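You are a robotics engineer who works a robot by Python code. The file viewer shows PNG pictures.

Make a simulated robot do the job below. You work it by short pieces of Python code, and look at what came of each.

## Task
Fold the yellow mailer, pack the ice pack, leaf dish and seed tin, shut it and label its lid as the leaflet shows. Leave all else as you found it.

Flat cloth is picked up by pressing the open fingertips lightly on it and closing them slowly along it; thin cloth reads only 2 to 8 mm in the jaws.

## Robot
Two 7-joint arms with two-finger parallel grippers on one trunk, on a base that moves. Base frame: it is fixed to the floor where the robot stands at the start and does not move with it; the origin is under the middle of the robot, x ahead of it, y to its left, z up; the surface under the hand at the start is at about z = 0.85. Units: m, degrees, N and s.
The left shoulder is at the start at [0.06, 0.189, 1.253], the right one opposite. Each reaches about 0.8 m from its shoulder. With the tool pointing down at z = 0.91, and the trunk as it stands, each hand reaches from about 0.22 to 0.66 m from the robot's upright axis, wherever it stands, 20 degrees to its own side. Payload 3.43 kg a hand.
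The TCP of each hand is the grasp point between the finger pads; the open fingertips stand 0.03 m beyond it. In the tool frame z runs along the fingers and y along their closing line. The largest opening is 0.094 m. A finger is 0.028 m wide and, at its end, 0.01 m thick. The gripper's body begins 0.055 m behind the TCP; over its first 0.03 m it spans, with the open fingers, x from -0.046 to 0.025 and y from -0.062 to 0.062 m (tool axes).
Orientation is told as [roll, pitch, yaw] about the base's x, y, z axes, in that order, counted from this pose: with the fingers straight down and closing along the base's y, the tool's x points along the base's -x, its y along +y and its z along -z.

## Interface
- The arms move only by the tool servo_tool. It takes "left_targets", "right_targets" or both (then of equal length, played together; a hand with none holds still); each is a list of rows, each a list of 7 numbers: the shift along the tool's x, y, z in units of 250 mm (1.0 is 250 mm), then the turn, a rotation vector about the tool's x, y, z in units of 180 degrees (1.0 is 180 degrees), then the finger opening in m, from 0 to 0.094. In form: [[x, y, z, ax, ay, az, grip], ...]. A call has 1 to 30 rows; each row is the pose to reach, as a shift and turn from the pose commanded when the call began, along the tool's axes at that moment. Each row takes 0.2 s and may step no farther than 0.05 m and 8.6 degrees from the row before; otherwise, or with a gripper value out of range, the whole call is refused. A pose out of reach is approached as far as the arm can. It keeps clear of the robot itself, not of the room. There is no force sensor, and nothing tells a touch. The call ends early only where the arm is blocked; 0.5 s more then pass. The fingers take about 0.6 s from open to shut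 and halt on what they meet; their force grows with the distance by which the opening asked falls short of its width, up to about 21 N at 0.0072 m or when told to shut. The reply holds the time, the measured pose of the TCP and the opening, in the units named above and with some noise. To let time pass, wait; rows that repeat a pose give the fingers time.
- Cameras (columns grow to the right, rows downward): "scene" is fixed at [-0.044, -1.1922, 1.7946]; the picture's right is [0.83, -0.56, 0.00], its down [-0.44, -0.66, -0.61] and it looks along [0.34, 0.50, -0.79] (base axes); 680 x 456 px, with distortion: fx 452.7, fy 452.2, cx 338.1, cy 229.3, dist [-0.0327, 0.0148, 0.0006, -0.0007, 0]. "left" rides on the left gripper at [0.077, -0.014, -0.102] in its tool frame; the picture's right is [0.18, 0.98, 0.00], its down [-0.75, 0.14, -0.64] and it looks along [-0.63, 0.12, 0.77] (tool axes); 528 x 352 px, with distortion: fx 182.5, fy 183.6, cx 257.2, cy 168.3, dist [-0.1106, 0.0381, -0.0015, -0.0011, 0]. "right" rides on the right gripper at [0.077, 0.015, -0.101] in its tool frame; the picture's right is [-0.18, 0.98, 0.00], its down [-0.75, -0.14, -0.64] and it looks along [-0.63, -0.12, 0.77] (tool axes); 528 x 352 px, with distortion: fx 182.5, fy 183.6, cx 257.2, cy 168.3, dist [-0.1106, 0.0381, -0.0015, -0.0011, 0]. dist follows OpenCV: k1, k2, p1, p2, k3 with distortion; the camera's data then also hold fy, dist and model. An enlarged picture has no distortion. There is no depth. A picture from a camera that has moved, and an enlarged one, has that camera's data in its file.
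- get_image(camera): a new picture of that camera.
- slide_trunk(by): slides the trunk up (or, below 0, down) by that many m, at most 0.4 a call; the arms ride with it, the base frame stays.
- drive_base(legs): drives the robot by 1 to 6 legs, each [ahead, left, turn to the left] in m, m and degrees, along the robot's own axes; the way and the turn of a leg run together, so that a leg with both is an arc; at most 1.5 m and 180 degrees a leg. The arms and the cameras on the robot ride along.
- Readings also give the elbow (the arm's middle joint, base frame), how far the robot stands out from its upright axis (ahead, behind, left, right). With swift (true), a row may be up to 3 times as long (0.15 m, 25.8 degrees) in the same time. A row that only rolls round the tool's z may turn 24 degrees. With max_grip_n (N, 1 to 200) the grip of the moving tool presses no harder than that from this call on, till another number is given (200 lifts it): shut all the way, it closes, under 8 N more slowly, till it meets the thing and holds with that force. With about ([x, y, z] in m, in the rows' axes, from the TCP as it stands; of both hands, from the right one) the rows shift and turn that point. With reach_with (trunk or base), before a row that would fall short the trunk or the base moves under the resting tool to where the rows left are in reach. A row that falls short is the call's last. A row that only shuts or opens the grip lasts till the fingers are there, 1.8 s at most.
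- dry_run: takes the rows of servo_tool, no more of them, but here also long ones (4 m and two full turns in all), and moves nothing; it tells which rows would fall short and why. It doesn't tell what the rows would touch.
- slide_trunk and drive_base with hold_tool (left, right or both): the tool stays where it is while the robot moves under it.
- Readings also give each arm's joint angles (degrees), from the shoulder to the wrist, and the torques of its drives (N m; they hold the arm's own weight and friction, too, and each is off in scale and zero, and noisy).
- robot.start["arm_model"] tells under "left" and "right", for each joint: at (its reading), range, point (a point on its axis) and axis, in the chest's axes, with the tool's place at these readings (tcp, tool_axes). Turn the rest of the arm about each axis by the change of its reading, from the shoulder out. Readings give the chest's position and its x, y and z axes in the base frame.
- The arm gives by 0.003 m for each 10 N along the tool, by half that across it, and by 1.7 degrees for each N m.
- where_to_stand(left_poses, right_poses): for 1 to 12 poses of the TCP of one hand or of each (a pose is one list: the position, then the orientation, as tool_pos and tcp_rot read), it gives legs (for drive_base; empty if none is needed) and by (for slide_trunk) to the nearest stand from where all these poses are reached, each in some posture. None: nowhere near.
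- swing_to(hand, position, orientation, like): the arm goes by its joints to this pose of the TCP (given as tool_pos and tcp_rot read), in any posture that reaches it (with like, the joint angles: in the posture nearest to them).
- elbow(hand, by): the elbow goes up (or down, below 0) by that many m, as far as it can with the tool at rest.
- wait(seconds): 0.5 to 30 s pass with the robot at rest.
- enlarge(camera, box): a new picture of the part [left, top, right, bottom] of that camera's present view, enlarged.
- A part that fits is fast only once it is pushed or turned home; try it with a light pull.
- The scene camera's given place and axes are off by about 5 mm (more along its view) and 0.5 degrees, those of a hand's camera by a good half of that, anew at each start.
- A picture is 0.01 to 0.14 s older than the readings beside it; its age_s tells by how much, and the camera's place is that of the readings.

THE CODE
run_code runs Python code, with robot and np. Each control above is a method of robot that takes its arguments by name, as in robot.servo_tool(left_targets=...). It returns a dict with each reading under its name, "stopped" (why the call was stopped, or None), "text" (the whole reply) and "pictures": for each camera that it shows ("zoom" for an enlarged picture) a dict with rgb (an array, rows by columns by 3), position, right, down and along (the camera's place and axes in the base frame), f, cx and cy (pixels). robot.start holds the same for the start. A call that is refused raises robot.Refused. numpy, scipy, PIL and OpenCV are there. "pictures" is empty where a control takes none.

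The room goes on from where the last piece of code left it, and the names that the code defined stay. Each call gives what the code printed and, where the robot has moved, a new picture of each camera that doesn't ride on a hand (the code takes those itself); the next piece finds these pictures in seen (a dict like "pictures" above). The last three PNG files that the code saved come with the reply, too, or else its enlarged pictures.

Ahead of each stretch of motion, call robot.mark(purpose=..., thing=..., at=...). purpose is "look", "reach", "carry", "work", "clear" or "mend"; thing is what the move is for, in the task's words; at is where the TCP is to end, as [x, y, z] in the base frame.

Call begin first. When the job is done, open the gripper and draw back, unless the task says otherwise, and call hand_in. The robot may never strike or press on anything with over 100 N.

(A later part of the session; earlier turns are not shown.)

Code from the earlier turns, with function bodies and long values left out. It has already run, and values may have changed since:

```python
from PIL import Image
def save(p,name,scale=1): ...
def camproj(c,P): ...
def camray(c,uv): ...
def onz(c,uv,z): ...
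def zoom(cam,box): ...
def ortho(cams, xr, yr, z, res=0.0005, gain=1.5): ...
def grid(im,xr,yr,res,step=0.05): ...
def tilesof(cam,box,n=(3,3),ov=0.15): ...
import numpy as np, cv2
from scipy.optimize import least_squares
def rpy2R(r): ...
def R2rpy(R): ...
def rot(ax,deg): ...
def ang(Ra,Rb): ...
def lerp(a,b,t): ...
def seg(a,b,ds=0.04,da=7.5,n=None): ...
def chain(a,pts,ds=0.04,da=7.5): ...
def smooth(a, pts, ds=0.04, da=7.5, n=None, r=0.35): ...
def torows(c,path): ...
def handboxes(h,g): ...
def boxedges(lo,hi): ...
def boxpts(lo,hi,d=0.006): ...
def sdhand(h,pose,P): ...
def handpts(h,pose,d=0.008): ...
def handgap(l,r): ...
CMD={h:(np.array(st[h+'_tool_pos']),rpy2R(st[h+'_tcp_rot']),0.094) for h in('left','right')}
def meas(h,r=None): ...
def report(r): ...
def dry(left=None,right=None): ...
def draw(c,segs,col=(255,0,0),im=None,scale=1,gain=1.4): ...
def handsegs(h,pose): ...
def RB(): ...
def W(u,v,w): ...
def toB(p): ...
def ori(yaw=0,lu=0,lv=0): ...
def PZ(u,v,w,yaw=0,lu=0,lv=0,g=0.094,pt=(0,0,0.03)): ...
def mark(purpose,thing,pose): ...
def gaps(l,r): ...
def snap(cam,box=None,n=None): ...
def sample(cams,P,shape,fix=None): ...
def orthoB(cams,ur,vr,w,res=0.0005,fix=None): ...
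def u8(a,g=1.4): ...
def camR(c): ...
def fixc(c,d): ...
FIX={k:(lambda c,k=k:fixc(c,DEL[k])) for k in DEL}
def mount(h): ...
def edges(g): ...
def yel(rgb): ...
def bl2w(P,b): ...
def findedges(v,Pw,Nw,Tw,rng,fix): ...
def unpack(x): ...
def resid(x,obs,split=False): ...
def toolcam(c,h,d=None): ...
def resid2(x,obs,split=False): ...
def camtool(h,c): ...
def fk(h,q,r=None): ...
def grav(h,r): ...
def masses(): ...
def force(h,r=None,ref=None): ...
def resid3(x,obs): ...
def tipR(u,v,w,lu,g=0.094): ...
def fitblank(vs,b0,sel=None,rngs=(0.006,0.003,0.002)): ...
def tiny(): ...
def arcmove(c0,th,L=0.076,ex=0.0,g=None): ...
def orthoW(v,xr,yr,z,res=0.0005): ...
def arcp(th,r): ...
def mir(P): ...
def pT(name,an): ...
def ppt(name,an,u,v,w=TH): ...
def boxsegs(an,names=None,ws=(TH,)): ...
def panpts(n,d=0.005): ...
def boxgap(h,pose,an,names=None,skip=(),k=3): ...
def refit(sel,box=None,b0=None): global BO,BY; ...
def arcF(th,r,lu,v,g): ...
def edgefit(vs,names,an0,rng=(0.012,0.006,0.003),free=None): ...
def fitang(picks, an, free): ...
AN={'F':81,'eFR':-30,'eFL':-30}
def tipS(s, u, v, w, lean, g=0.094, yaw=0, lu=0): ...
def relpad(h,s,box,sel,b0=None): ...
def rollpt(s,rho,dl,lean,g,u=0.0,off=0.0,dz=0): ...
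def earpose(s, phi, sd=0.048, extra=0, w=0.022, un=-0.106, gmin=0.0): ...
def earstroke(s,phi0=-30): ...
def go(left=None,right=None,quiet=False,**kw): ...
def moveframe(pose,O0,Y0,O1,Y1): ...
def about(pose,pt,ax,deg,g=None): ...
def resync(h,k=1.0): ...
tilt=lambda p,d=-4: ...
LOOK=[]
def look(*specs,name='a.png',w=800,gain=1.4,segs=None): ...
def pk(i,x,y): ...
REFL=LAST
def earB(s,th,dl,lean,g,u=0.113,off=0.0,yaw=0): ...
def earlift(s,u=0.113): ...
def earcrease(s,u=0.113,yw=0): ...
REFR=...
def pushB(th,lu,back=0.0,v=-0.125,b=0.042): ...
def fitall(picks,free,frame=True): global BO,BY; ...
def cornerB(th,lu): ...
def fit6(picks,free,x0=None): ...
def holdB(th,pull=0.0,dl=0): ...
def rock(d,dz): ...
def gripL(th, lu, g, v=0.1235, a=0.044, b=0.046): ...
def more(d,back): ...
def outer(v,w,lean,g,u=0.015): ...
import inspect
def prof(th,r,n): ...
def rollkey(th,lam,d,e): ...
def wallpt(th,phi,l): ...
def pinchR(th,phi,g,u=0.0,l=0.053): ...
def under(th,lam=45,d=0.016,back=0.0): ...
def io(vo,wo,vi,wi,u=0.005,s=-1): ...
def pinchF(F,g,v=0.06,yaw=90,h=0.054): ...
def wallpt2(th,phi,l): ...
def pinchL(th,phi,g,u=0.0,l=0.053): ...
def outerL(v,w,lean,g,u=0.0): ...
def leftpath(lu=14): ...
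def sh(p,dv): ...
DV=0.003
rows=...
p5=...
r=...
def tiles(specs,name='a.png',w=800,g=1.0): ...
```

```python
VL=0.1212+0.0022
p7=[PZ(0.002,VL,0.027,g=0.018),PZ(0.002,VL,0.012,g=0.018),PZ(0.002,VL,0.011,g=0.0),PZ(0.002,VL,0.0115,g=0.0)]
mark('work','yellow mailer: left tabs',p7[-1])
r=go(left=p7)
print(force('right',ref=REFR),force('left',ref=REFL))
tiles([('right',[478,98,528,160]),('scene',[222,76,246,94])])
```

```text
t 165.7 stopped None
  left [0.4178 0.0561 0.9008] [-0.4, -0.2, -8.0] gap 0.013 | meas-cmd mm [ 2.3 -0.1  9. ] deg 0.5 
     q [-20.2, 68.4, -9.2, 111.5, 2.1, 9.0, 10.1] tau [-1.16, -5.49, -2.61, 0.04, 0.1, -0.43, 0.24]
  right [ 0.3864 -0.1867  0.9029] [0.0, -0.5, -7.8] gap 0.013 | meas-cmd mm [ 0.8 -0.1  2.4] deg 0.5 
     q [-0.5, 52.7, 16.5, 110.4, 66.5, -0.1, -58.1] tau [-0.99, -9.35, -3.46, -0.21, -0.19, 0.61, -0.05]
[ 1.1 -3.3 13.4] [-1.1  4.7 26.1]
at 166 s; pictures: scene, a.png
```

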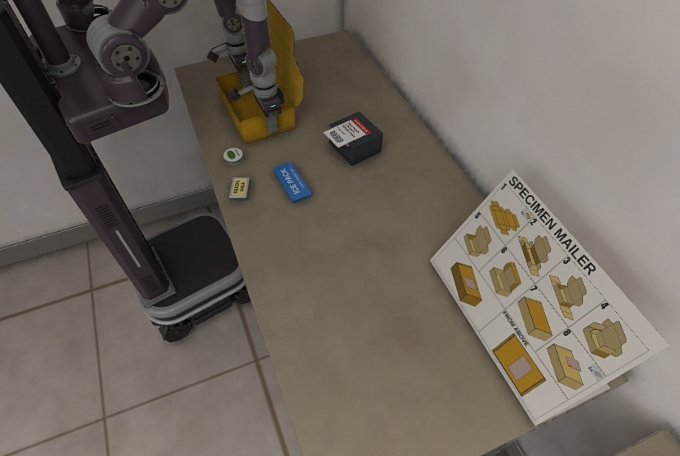

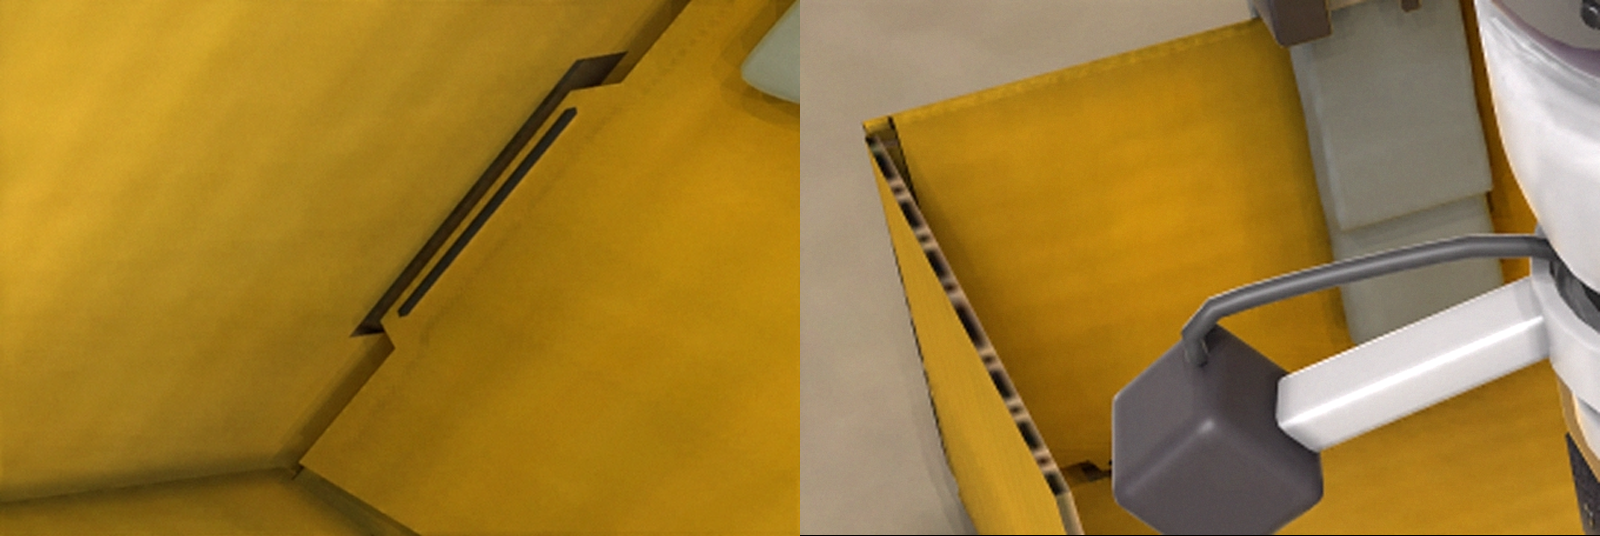

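```python
def tiltL(w,lv,g=0.0): return about(PZ(0.002,VL,w,g=g),W(0,VL,0.06),RB()[:,0],lv)
p8=[tiltL(0.011,3),tiltL(0.008,6),tiltL(0.005,6)]
print((RB().T@p8[-1][1][:,2]).round(2))
r=go(left=p8,max_grip_n=12)
print(force('right',ref=REFR),force('left',ref=REFL))
tiles([('right',[478,98,528,160]),('scene',[222,76,246,94])])
```

```text
[ 0.    0.1  -0.99]
t 167.2 stopped None
  left [0.4157 0.0576 0.8895] [4.6, -0.2, -7.8] gap 0.0164 | meas-cmd mm [-0.1 -1.2  4.1] deg 1.4 
     q [-22.6, 69.9, -8.4, 109.4, -24.3, 11.1, 38.8] tau [-0.37, -8.14, -4.67, -0.05, -0.04, 0.33, 0.31]
  right [ 0.3863 -0.1867  0.9029] [0.0, -0.5, -7.8] gap 0.013 | meas-cmd mm [ 0.7 -0.1  2.4] deg 0.5 
     q [-0.5, 51.7, 17.9, 109.8, 66.5, -0.1, -58.1] tau [-0.57, -9.92, -6.03, -0.94, -0.25, 0.35, -0.05]
[-0.6 -2.7  9.8] [ 0.7  0.8 14.6]
at 167 s; pictures: scene, a.png
```

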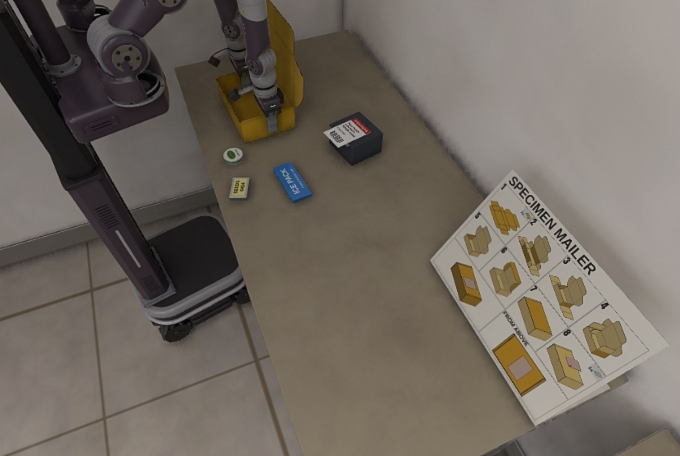

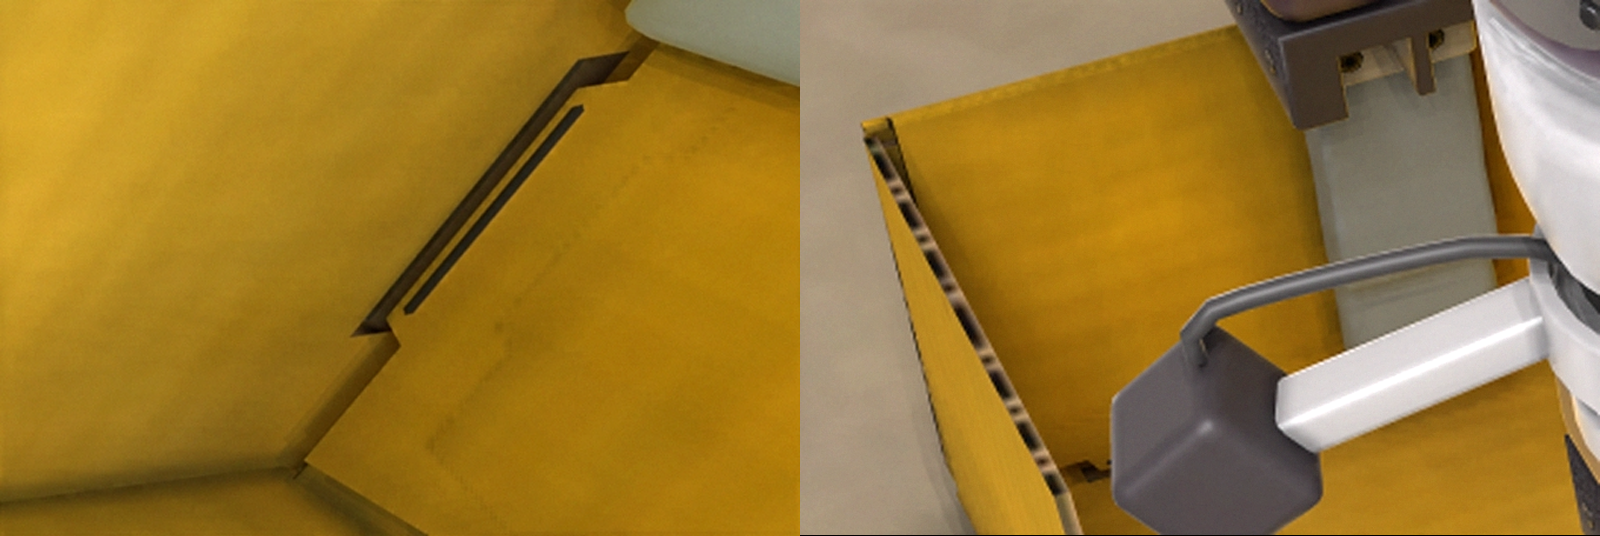

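```python
def palmL(u,w,lu,lv=2,g=0.0): return about(PZ(u,VL,w,lu=lu,g=g),W(0,VL,0.06),RB()[:,0],lv)
p9=[palmL(0.006,0.011,7,4),palmL(0.011,0.014,15,3),palmL(0.016,0.017,23),palmL(0.020,0.018,30),palmL(0.020,0.012,30)]
AN.update(F=90,B=87)
for p in p9: print(boxgap('left',p,AN,['F','sL','base','B','lid'],k=4))
print(dry(p9))
```

```text
[(-4.5, 'sL', 'f-b'), (6.0, 'base', 'f-t'), (40.5, 'F', 'cam'), (44.9, 'lid', 'motor')]
[(-4.8, 'sL', 'f-b'), (7.0, 'base', 'f-t'), (32.3, 'F', 'cam'), (54.0, 'lid', 'motor')]
[(-5.2, 'sL', 'f-b'), (8.2, 'base', 'f-t'), (24.3, 'F', 'cam'), (52.6, 'B', 'f-t')]
[(-5.2, 'sL', 'f-b'), (7.7, 'base', 'f-t'), (15.9, 'F', 'cam'), (49.5, 'B', 'f-t')]
[(-5.6, 'sL', 'body'), (1.7, 'base', 'f-t'), (11.9, 'F', 'cam'), (49.2, 'B', 'f-t')]
every row is in reach
at 167 s; pictures: scene
```

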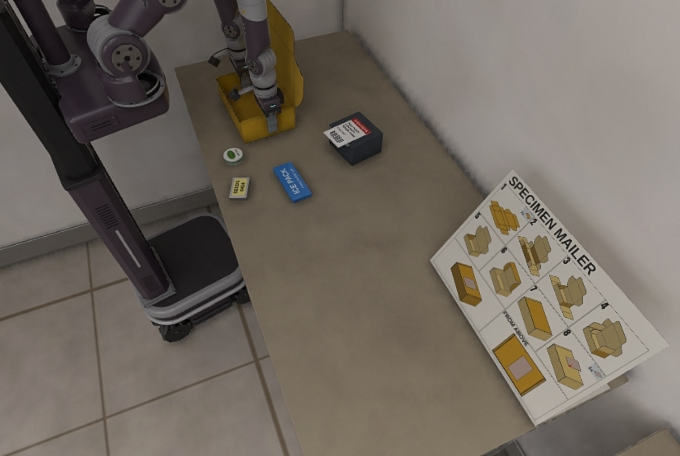

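```python
p9=[palmL(0.007,0.008,7.5,4),palmL(0.012,0.0105,15,3),palmL(0.017,0.012,22.5),palmL(0.022,0.0135,30),palmL(0.022,0.012,30)]
mark('work','yellow mailer: left tabs',p9[-1])
r=go(left=p9,max_grip_n=9)
print(force('right',ref=REFR),force('left',ref=REFL))
tiles([('right',[478,98,528,160]),('scene',[215,60,265,98]),('left',[200,0,350,200]),('left',[0,60,150,260])])
```

```text
t 169.3 stopped None
  left [0.4221 0.0565 0.8933] [1.5, -28.4, -7.8] gap 0.0144 | meas-cmd mm [1.6 0.2 5. ] deg 1.9 
     q [-25.2, 18.8, 89.4, 57.3, -141.7, 15.6, 158.2] tau [-1.39, -4.3, -4.27, 0.89, -0.33, -0.82, -0.3]
  right [ 0.385  -0.1859  0.9014] [0.1, -0.5, -7.2] gap 0.0131 | meas-cmd mm [-0.6  0.7  0.9] deg 0.7 
     q [-0.5, 51.3, 19.6, 108.6, 66.2, 0.0, -58.5] tau [0.05, -11.06, -6.19, -2.0, 0.19, -0.19, 0.32]
[-2.7 -1.2 10.5] [-2.4  3.6 17.6]
at 169 s; pictures: scene, a.png
```

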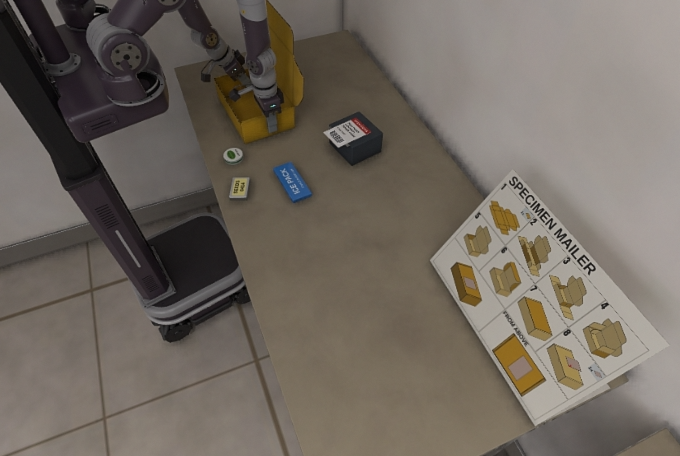

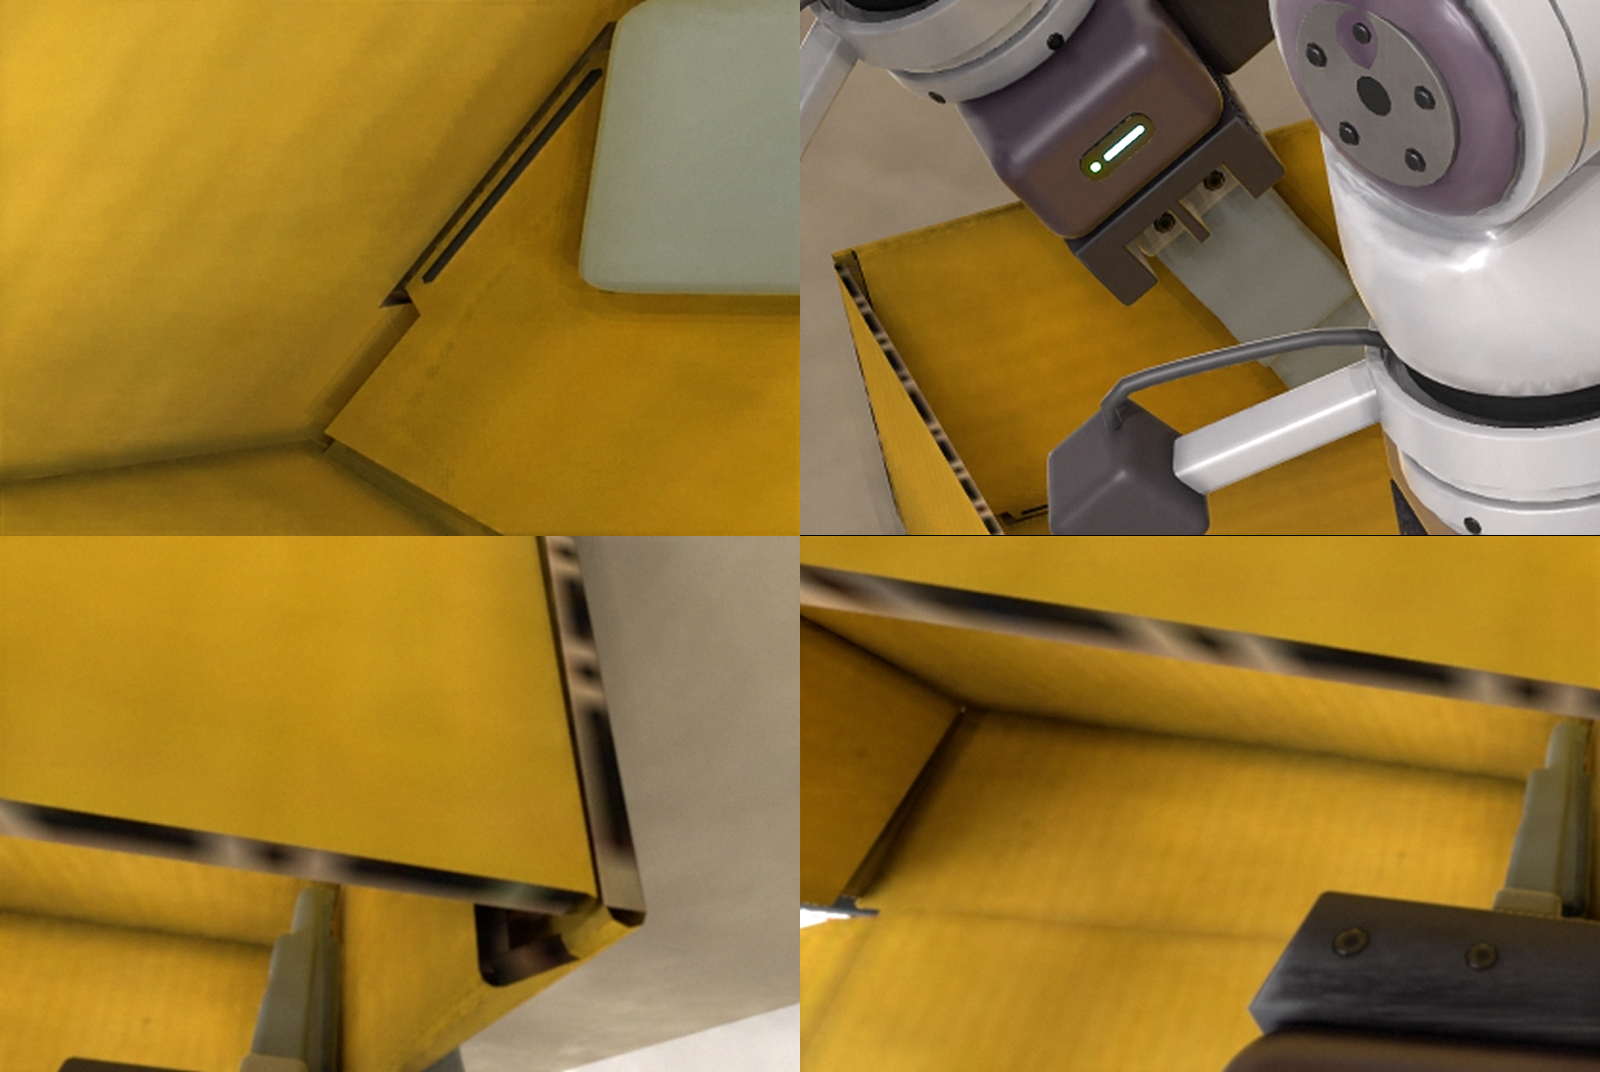

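```python
p10=[palmL(0.022,0.009,31),palmL(0.022,0.007,32),palmL(0.022,0.007,32)]
r=go(left=p10)
print(force('right',ref=REFR),force('left',ref=REFL))
tiles([('right',[478,98,528,160]),('scene',[215,60,265,98]),('left',[200,0,350,200]),('left',[0,60,150,260])])
```

```text
t 169.9 stopped None
  left [0.4239 0.0562 0.893 ] [1.5, -30.3, -7.9] gap 0.0152 | meas-cmd mm [ 4.2 -0.4 10.2] deg 1.9 
     q [-25.6, 18.7, 90.9, 56.2, -144.3, 17.8, 161.0] tau [-3.3, 0.56, 2.19, 3.88, -0.67, -2.91, -0.28]
  right [ 0.385  -0.1858  0.9013] [0.0, -0.5, -7.2] gap 0.0131 | meas-cmd mm [-0.6  0.8  0.8] deg 0.7 
     q [-0.5, 51.5, 19.6, 108.4, 66.2, 0.0, -58.5] tau [-0.28, -10.59, -5.86, -1.68, 0.19, 0.09, 0.3]
[-2.  -2.2 11.1] [ 0.3  7.8 30.2]
at 172 s; pictures: scene, a.png
```

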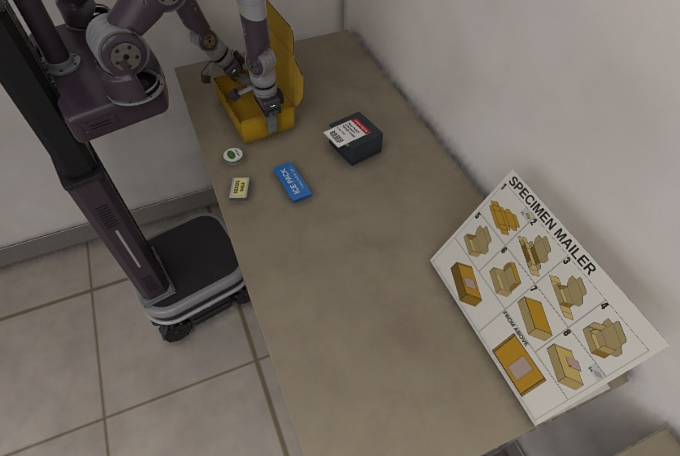

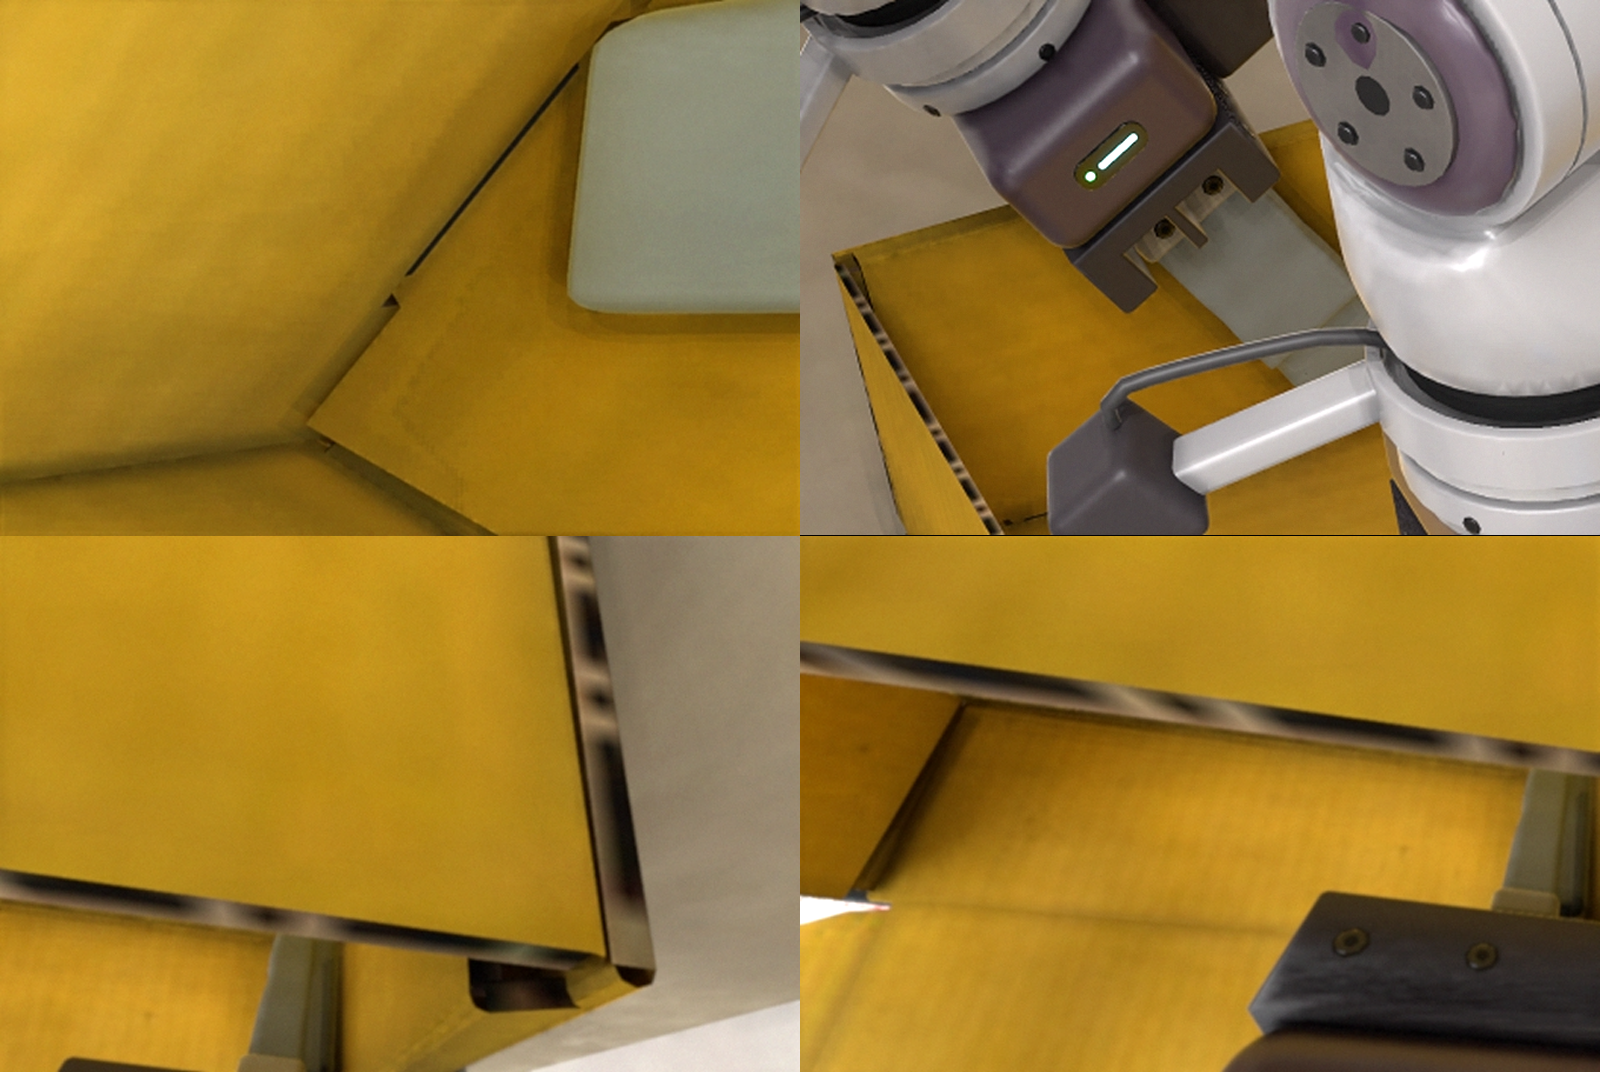

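View /workdir/runs/start0/leaf.png

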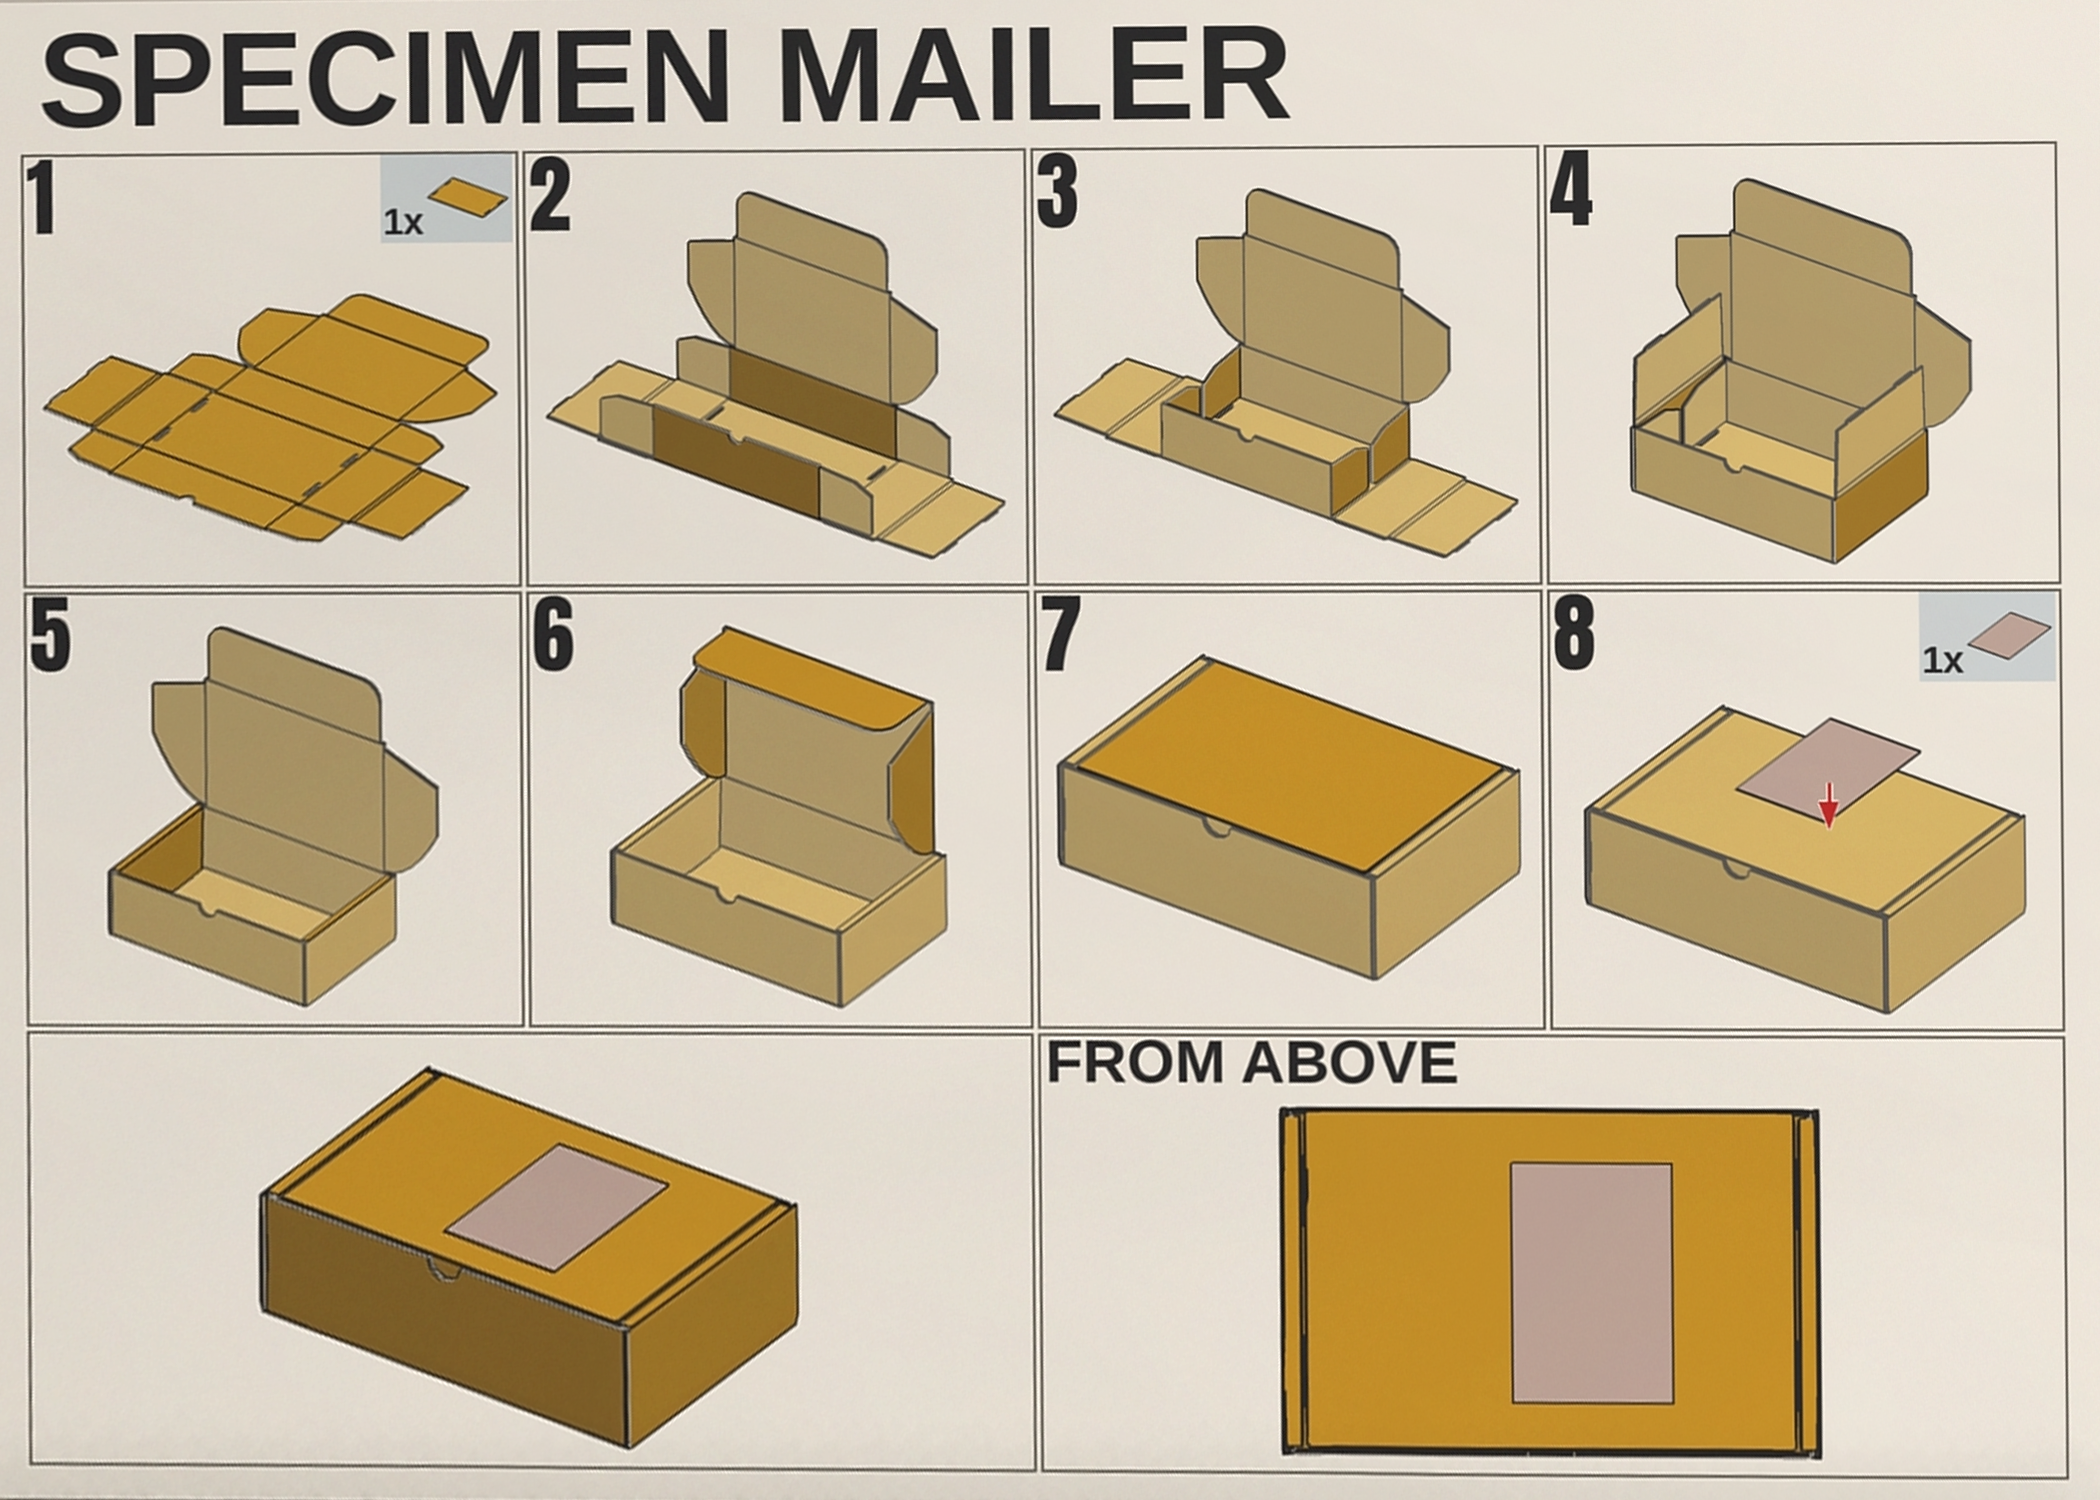

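```python
look(('scene',[215,140,255,170]),('scene',[220,170,260,203]),('scene',[265,155,320,205]),('right',[0,80,150,200]),segs=[])
```

```text
at 174 s; pictures: a.png
```

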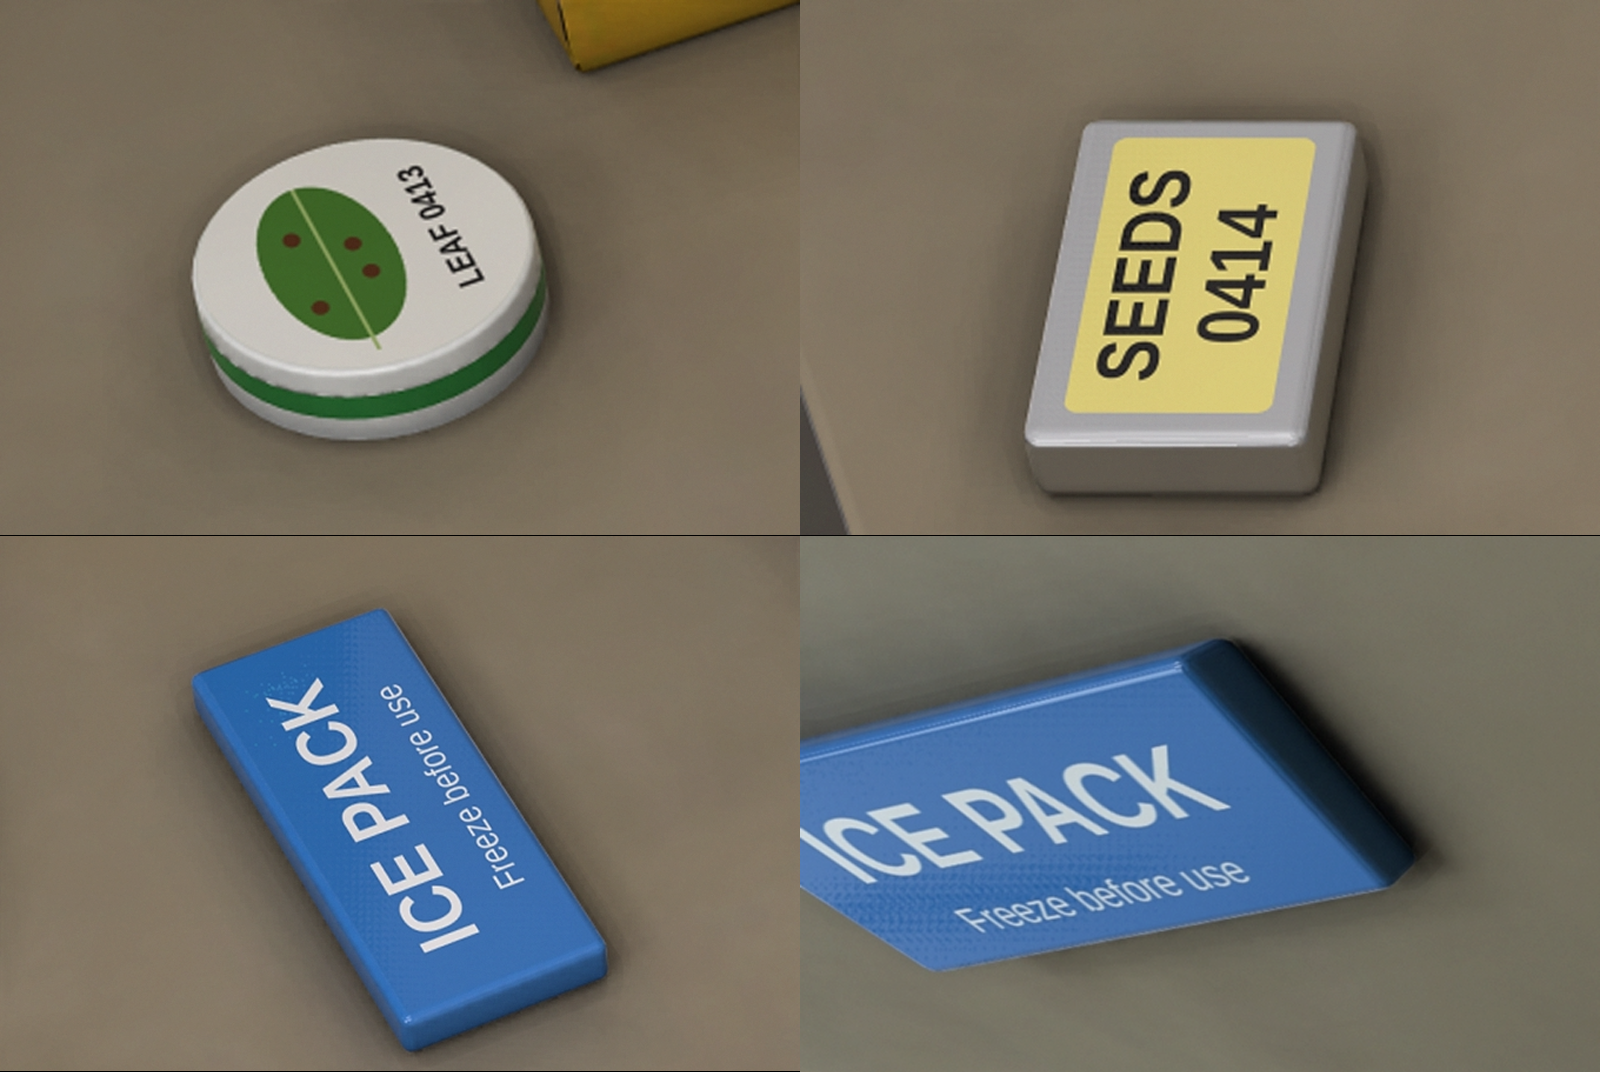

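```python
ZT=0.8497
def fitbox(picks,x0):
    def f(x):
        R=rot('z',x[2]); return np.concatenate([(camproj(c,np.array([x[0],x[1],ZT])+R@(np.array(s)*[x[3]/2,x[4]/2,x[5]]))[0]-px)/c['f']*np.linalg.norm(np.array([x[0],x[1],ZT])-c['position'])*1000 for c,px,s in picks])
    s=least_squares(f,x0,x_scale=[.001,.001,1,.001,.001,.001]); print(s.x.round(4),np.abs(s.fun).max().round(1)); return s.x
ICE=fitbox([pk(2,190,676)+((-1,1,1),),pk(2,386,606)+((1,1,1),),pk(2,606,943)+((1,-1,1),),pk(2,398,1024)+((-1,-1,1),),pk(2,608,974)+((1,-1,0),),pk(2,412,1053)+((-1,-1,0),),
   pk(3,1183,657)+((-1,1,1),),pk(3,1392,888)+((1,1,1),),pk(3,932,973)+((1,-1,1),),pk(3,1228,637)+((-1,1,0),),pk(3,1418,862)+((1,1,0),)],[0.335,-0.395,-5,0.058,0.14,0.015])
TIN=fitbox([pk(1,1085,119)+((-1,1,1),),pk(1,1357,122)+((1,1,1),),pk(1,1303,446)+((1,-1,1),),pk(1,1024,443)+((-1,-1,1),),pk(1,1320,494)+((1,-1,0),),pk(1,1040,494)+((-1,-1,0),)],[0.2,-0.345,-33,0.048,0.07,0.02])
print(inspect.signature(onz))
for h in (0.014,0.017,0.02):
    T=np.array([onz(*pk(0,*p),ZT+h) for p in [(192,275),(260,172),(385,138),(490,170),(535,235),(470,335),(350,378),(240,355)]]).reshape(-1,3)
    s=least_squares(lambda x:np.hypot(T[:,0]-x[0],T[:,1]-x[1])-x[2],[0.24,-0.21,0.03]); 
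    Bt=np.array([onz(*pk(0,*p),ZT) for p in [(350,440),(250,410),(470,405)]]).reshape(-1,3)
    print(h,s.x.round(4),np.hypot(Bt[:,0]-s.x[0],Bt[:,1]-s.x[1]).round(4))
Image.fromarray(np.zeros((8,8,3),np.uint8)).save('a.png')
```

```text
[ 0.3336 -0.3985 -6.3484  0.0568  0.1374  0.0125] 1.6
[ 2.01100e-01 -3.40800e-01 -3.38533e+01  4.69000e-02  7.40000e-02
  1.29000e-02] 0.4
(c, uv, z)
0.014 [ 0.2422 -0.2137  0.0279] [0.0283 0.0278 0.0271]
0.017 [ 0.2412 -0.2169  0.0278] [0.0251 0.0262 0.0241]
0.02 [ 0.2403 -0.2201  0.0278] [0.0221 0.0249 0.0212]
at 174 s; pictures: a.png
```

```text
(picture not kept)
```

```python
pl=[palmL(0.022,0.020,30,1,g=0.03),palmL(0.014,0.042,26,0,g=0.036)]
pr=[PZ(0.005,-0.1212,0.023,g=0.032),PZ(0.005,-0.1212,0.040,g=0.04)]
mark('clear','yellow mailer',pr[-1])
r=go(pl,pr,max_grip_n=200)
look(('scene',[205,45,335,150]),('scene',[215,60,275,108]),('left',None),('right',None),segs=[])
```

```text
t 175.4 stopped None
  left [0.4137 0.0561 0.9199] [-0.2, -25.9, -7.6] gap 0.036 | meas-cmd mm [-0.6 -0.2  0.6] deg 0.2 
     q [-24.5, 11.2, 88.1, 64.8, -141.5, 11.6, 157.2] tau [0.77, -8.68, -9.16, -2.61, -0.01, 0.44, 0.09]
  right [ 0.3852 -0.1859  0.9174] [0.0, -0.4, -7.7] gap 0.0406 | meas-cmd mm [-0.4  0.7 -2.9] deg 0.4 
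     q [-0.5, 53.1, 10.3, 116.1, 66.0, 0.0, -57.9] tau [-0.15, -11.45, -8.68, -0.64, -0.15, -0.21, 0.09]
at 175 s; pictures: scene, a.png
```

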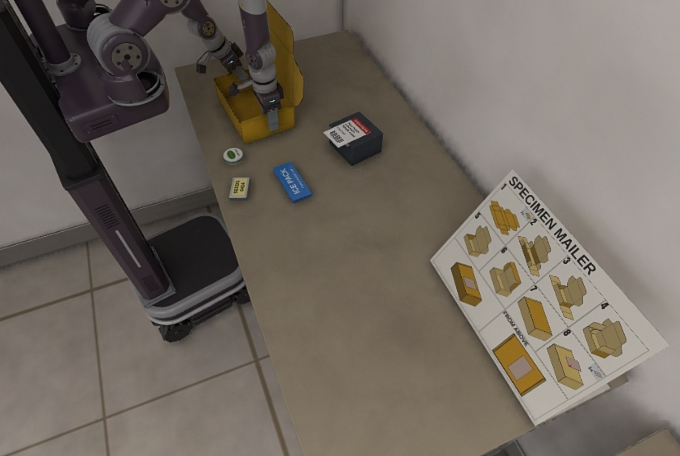

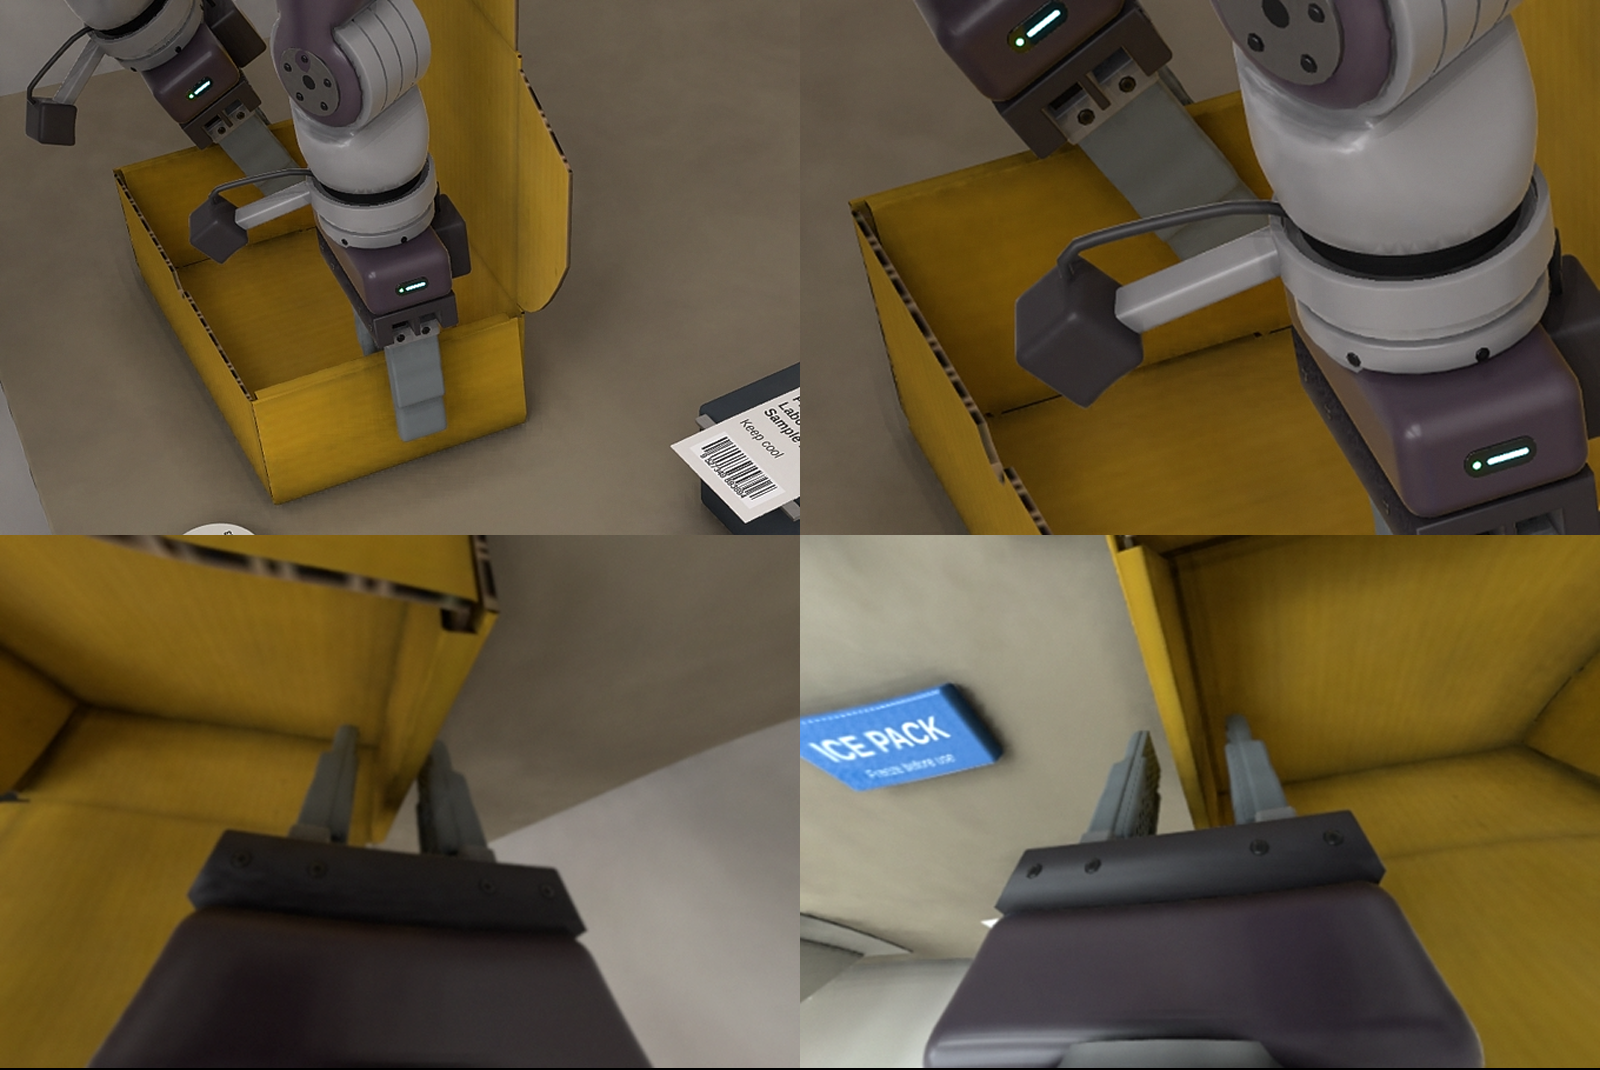

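```python
AN.update(oL=90,sL=90,iL=90,oR=90,sR=90,iR=90,eFL=90,eFR=90,eBL=90,eBR=90,F=89,B=87)
look(('scene',[205,45,335,150]),('scene',[240,0,330,60]),('scene',[275,60,335,120]),('right',[300,0,528,170]),segs=boxsegs(AN,['base','oR','B','F','oL','lid','T','wR','wL']))
```

```text
at 175 s; pictures: a.png
```

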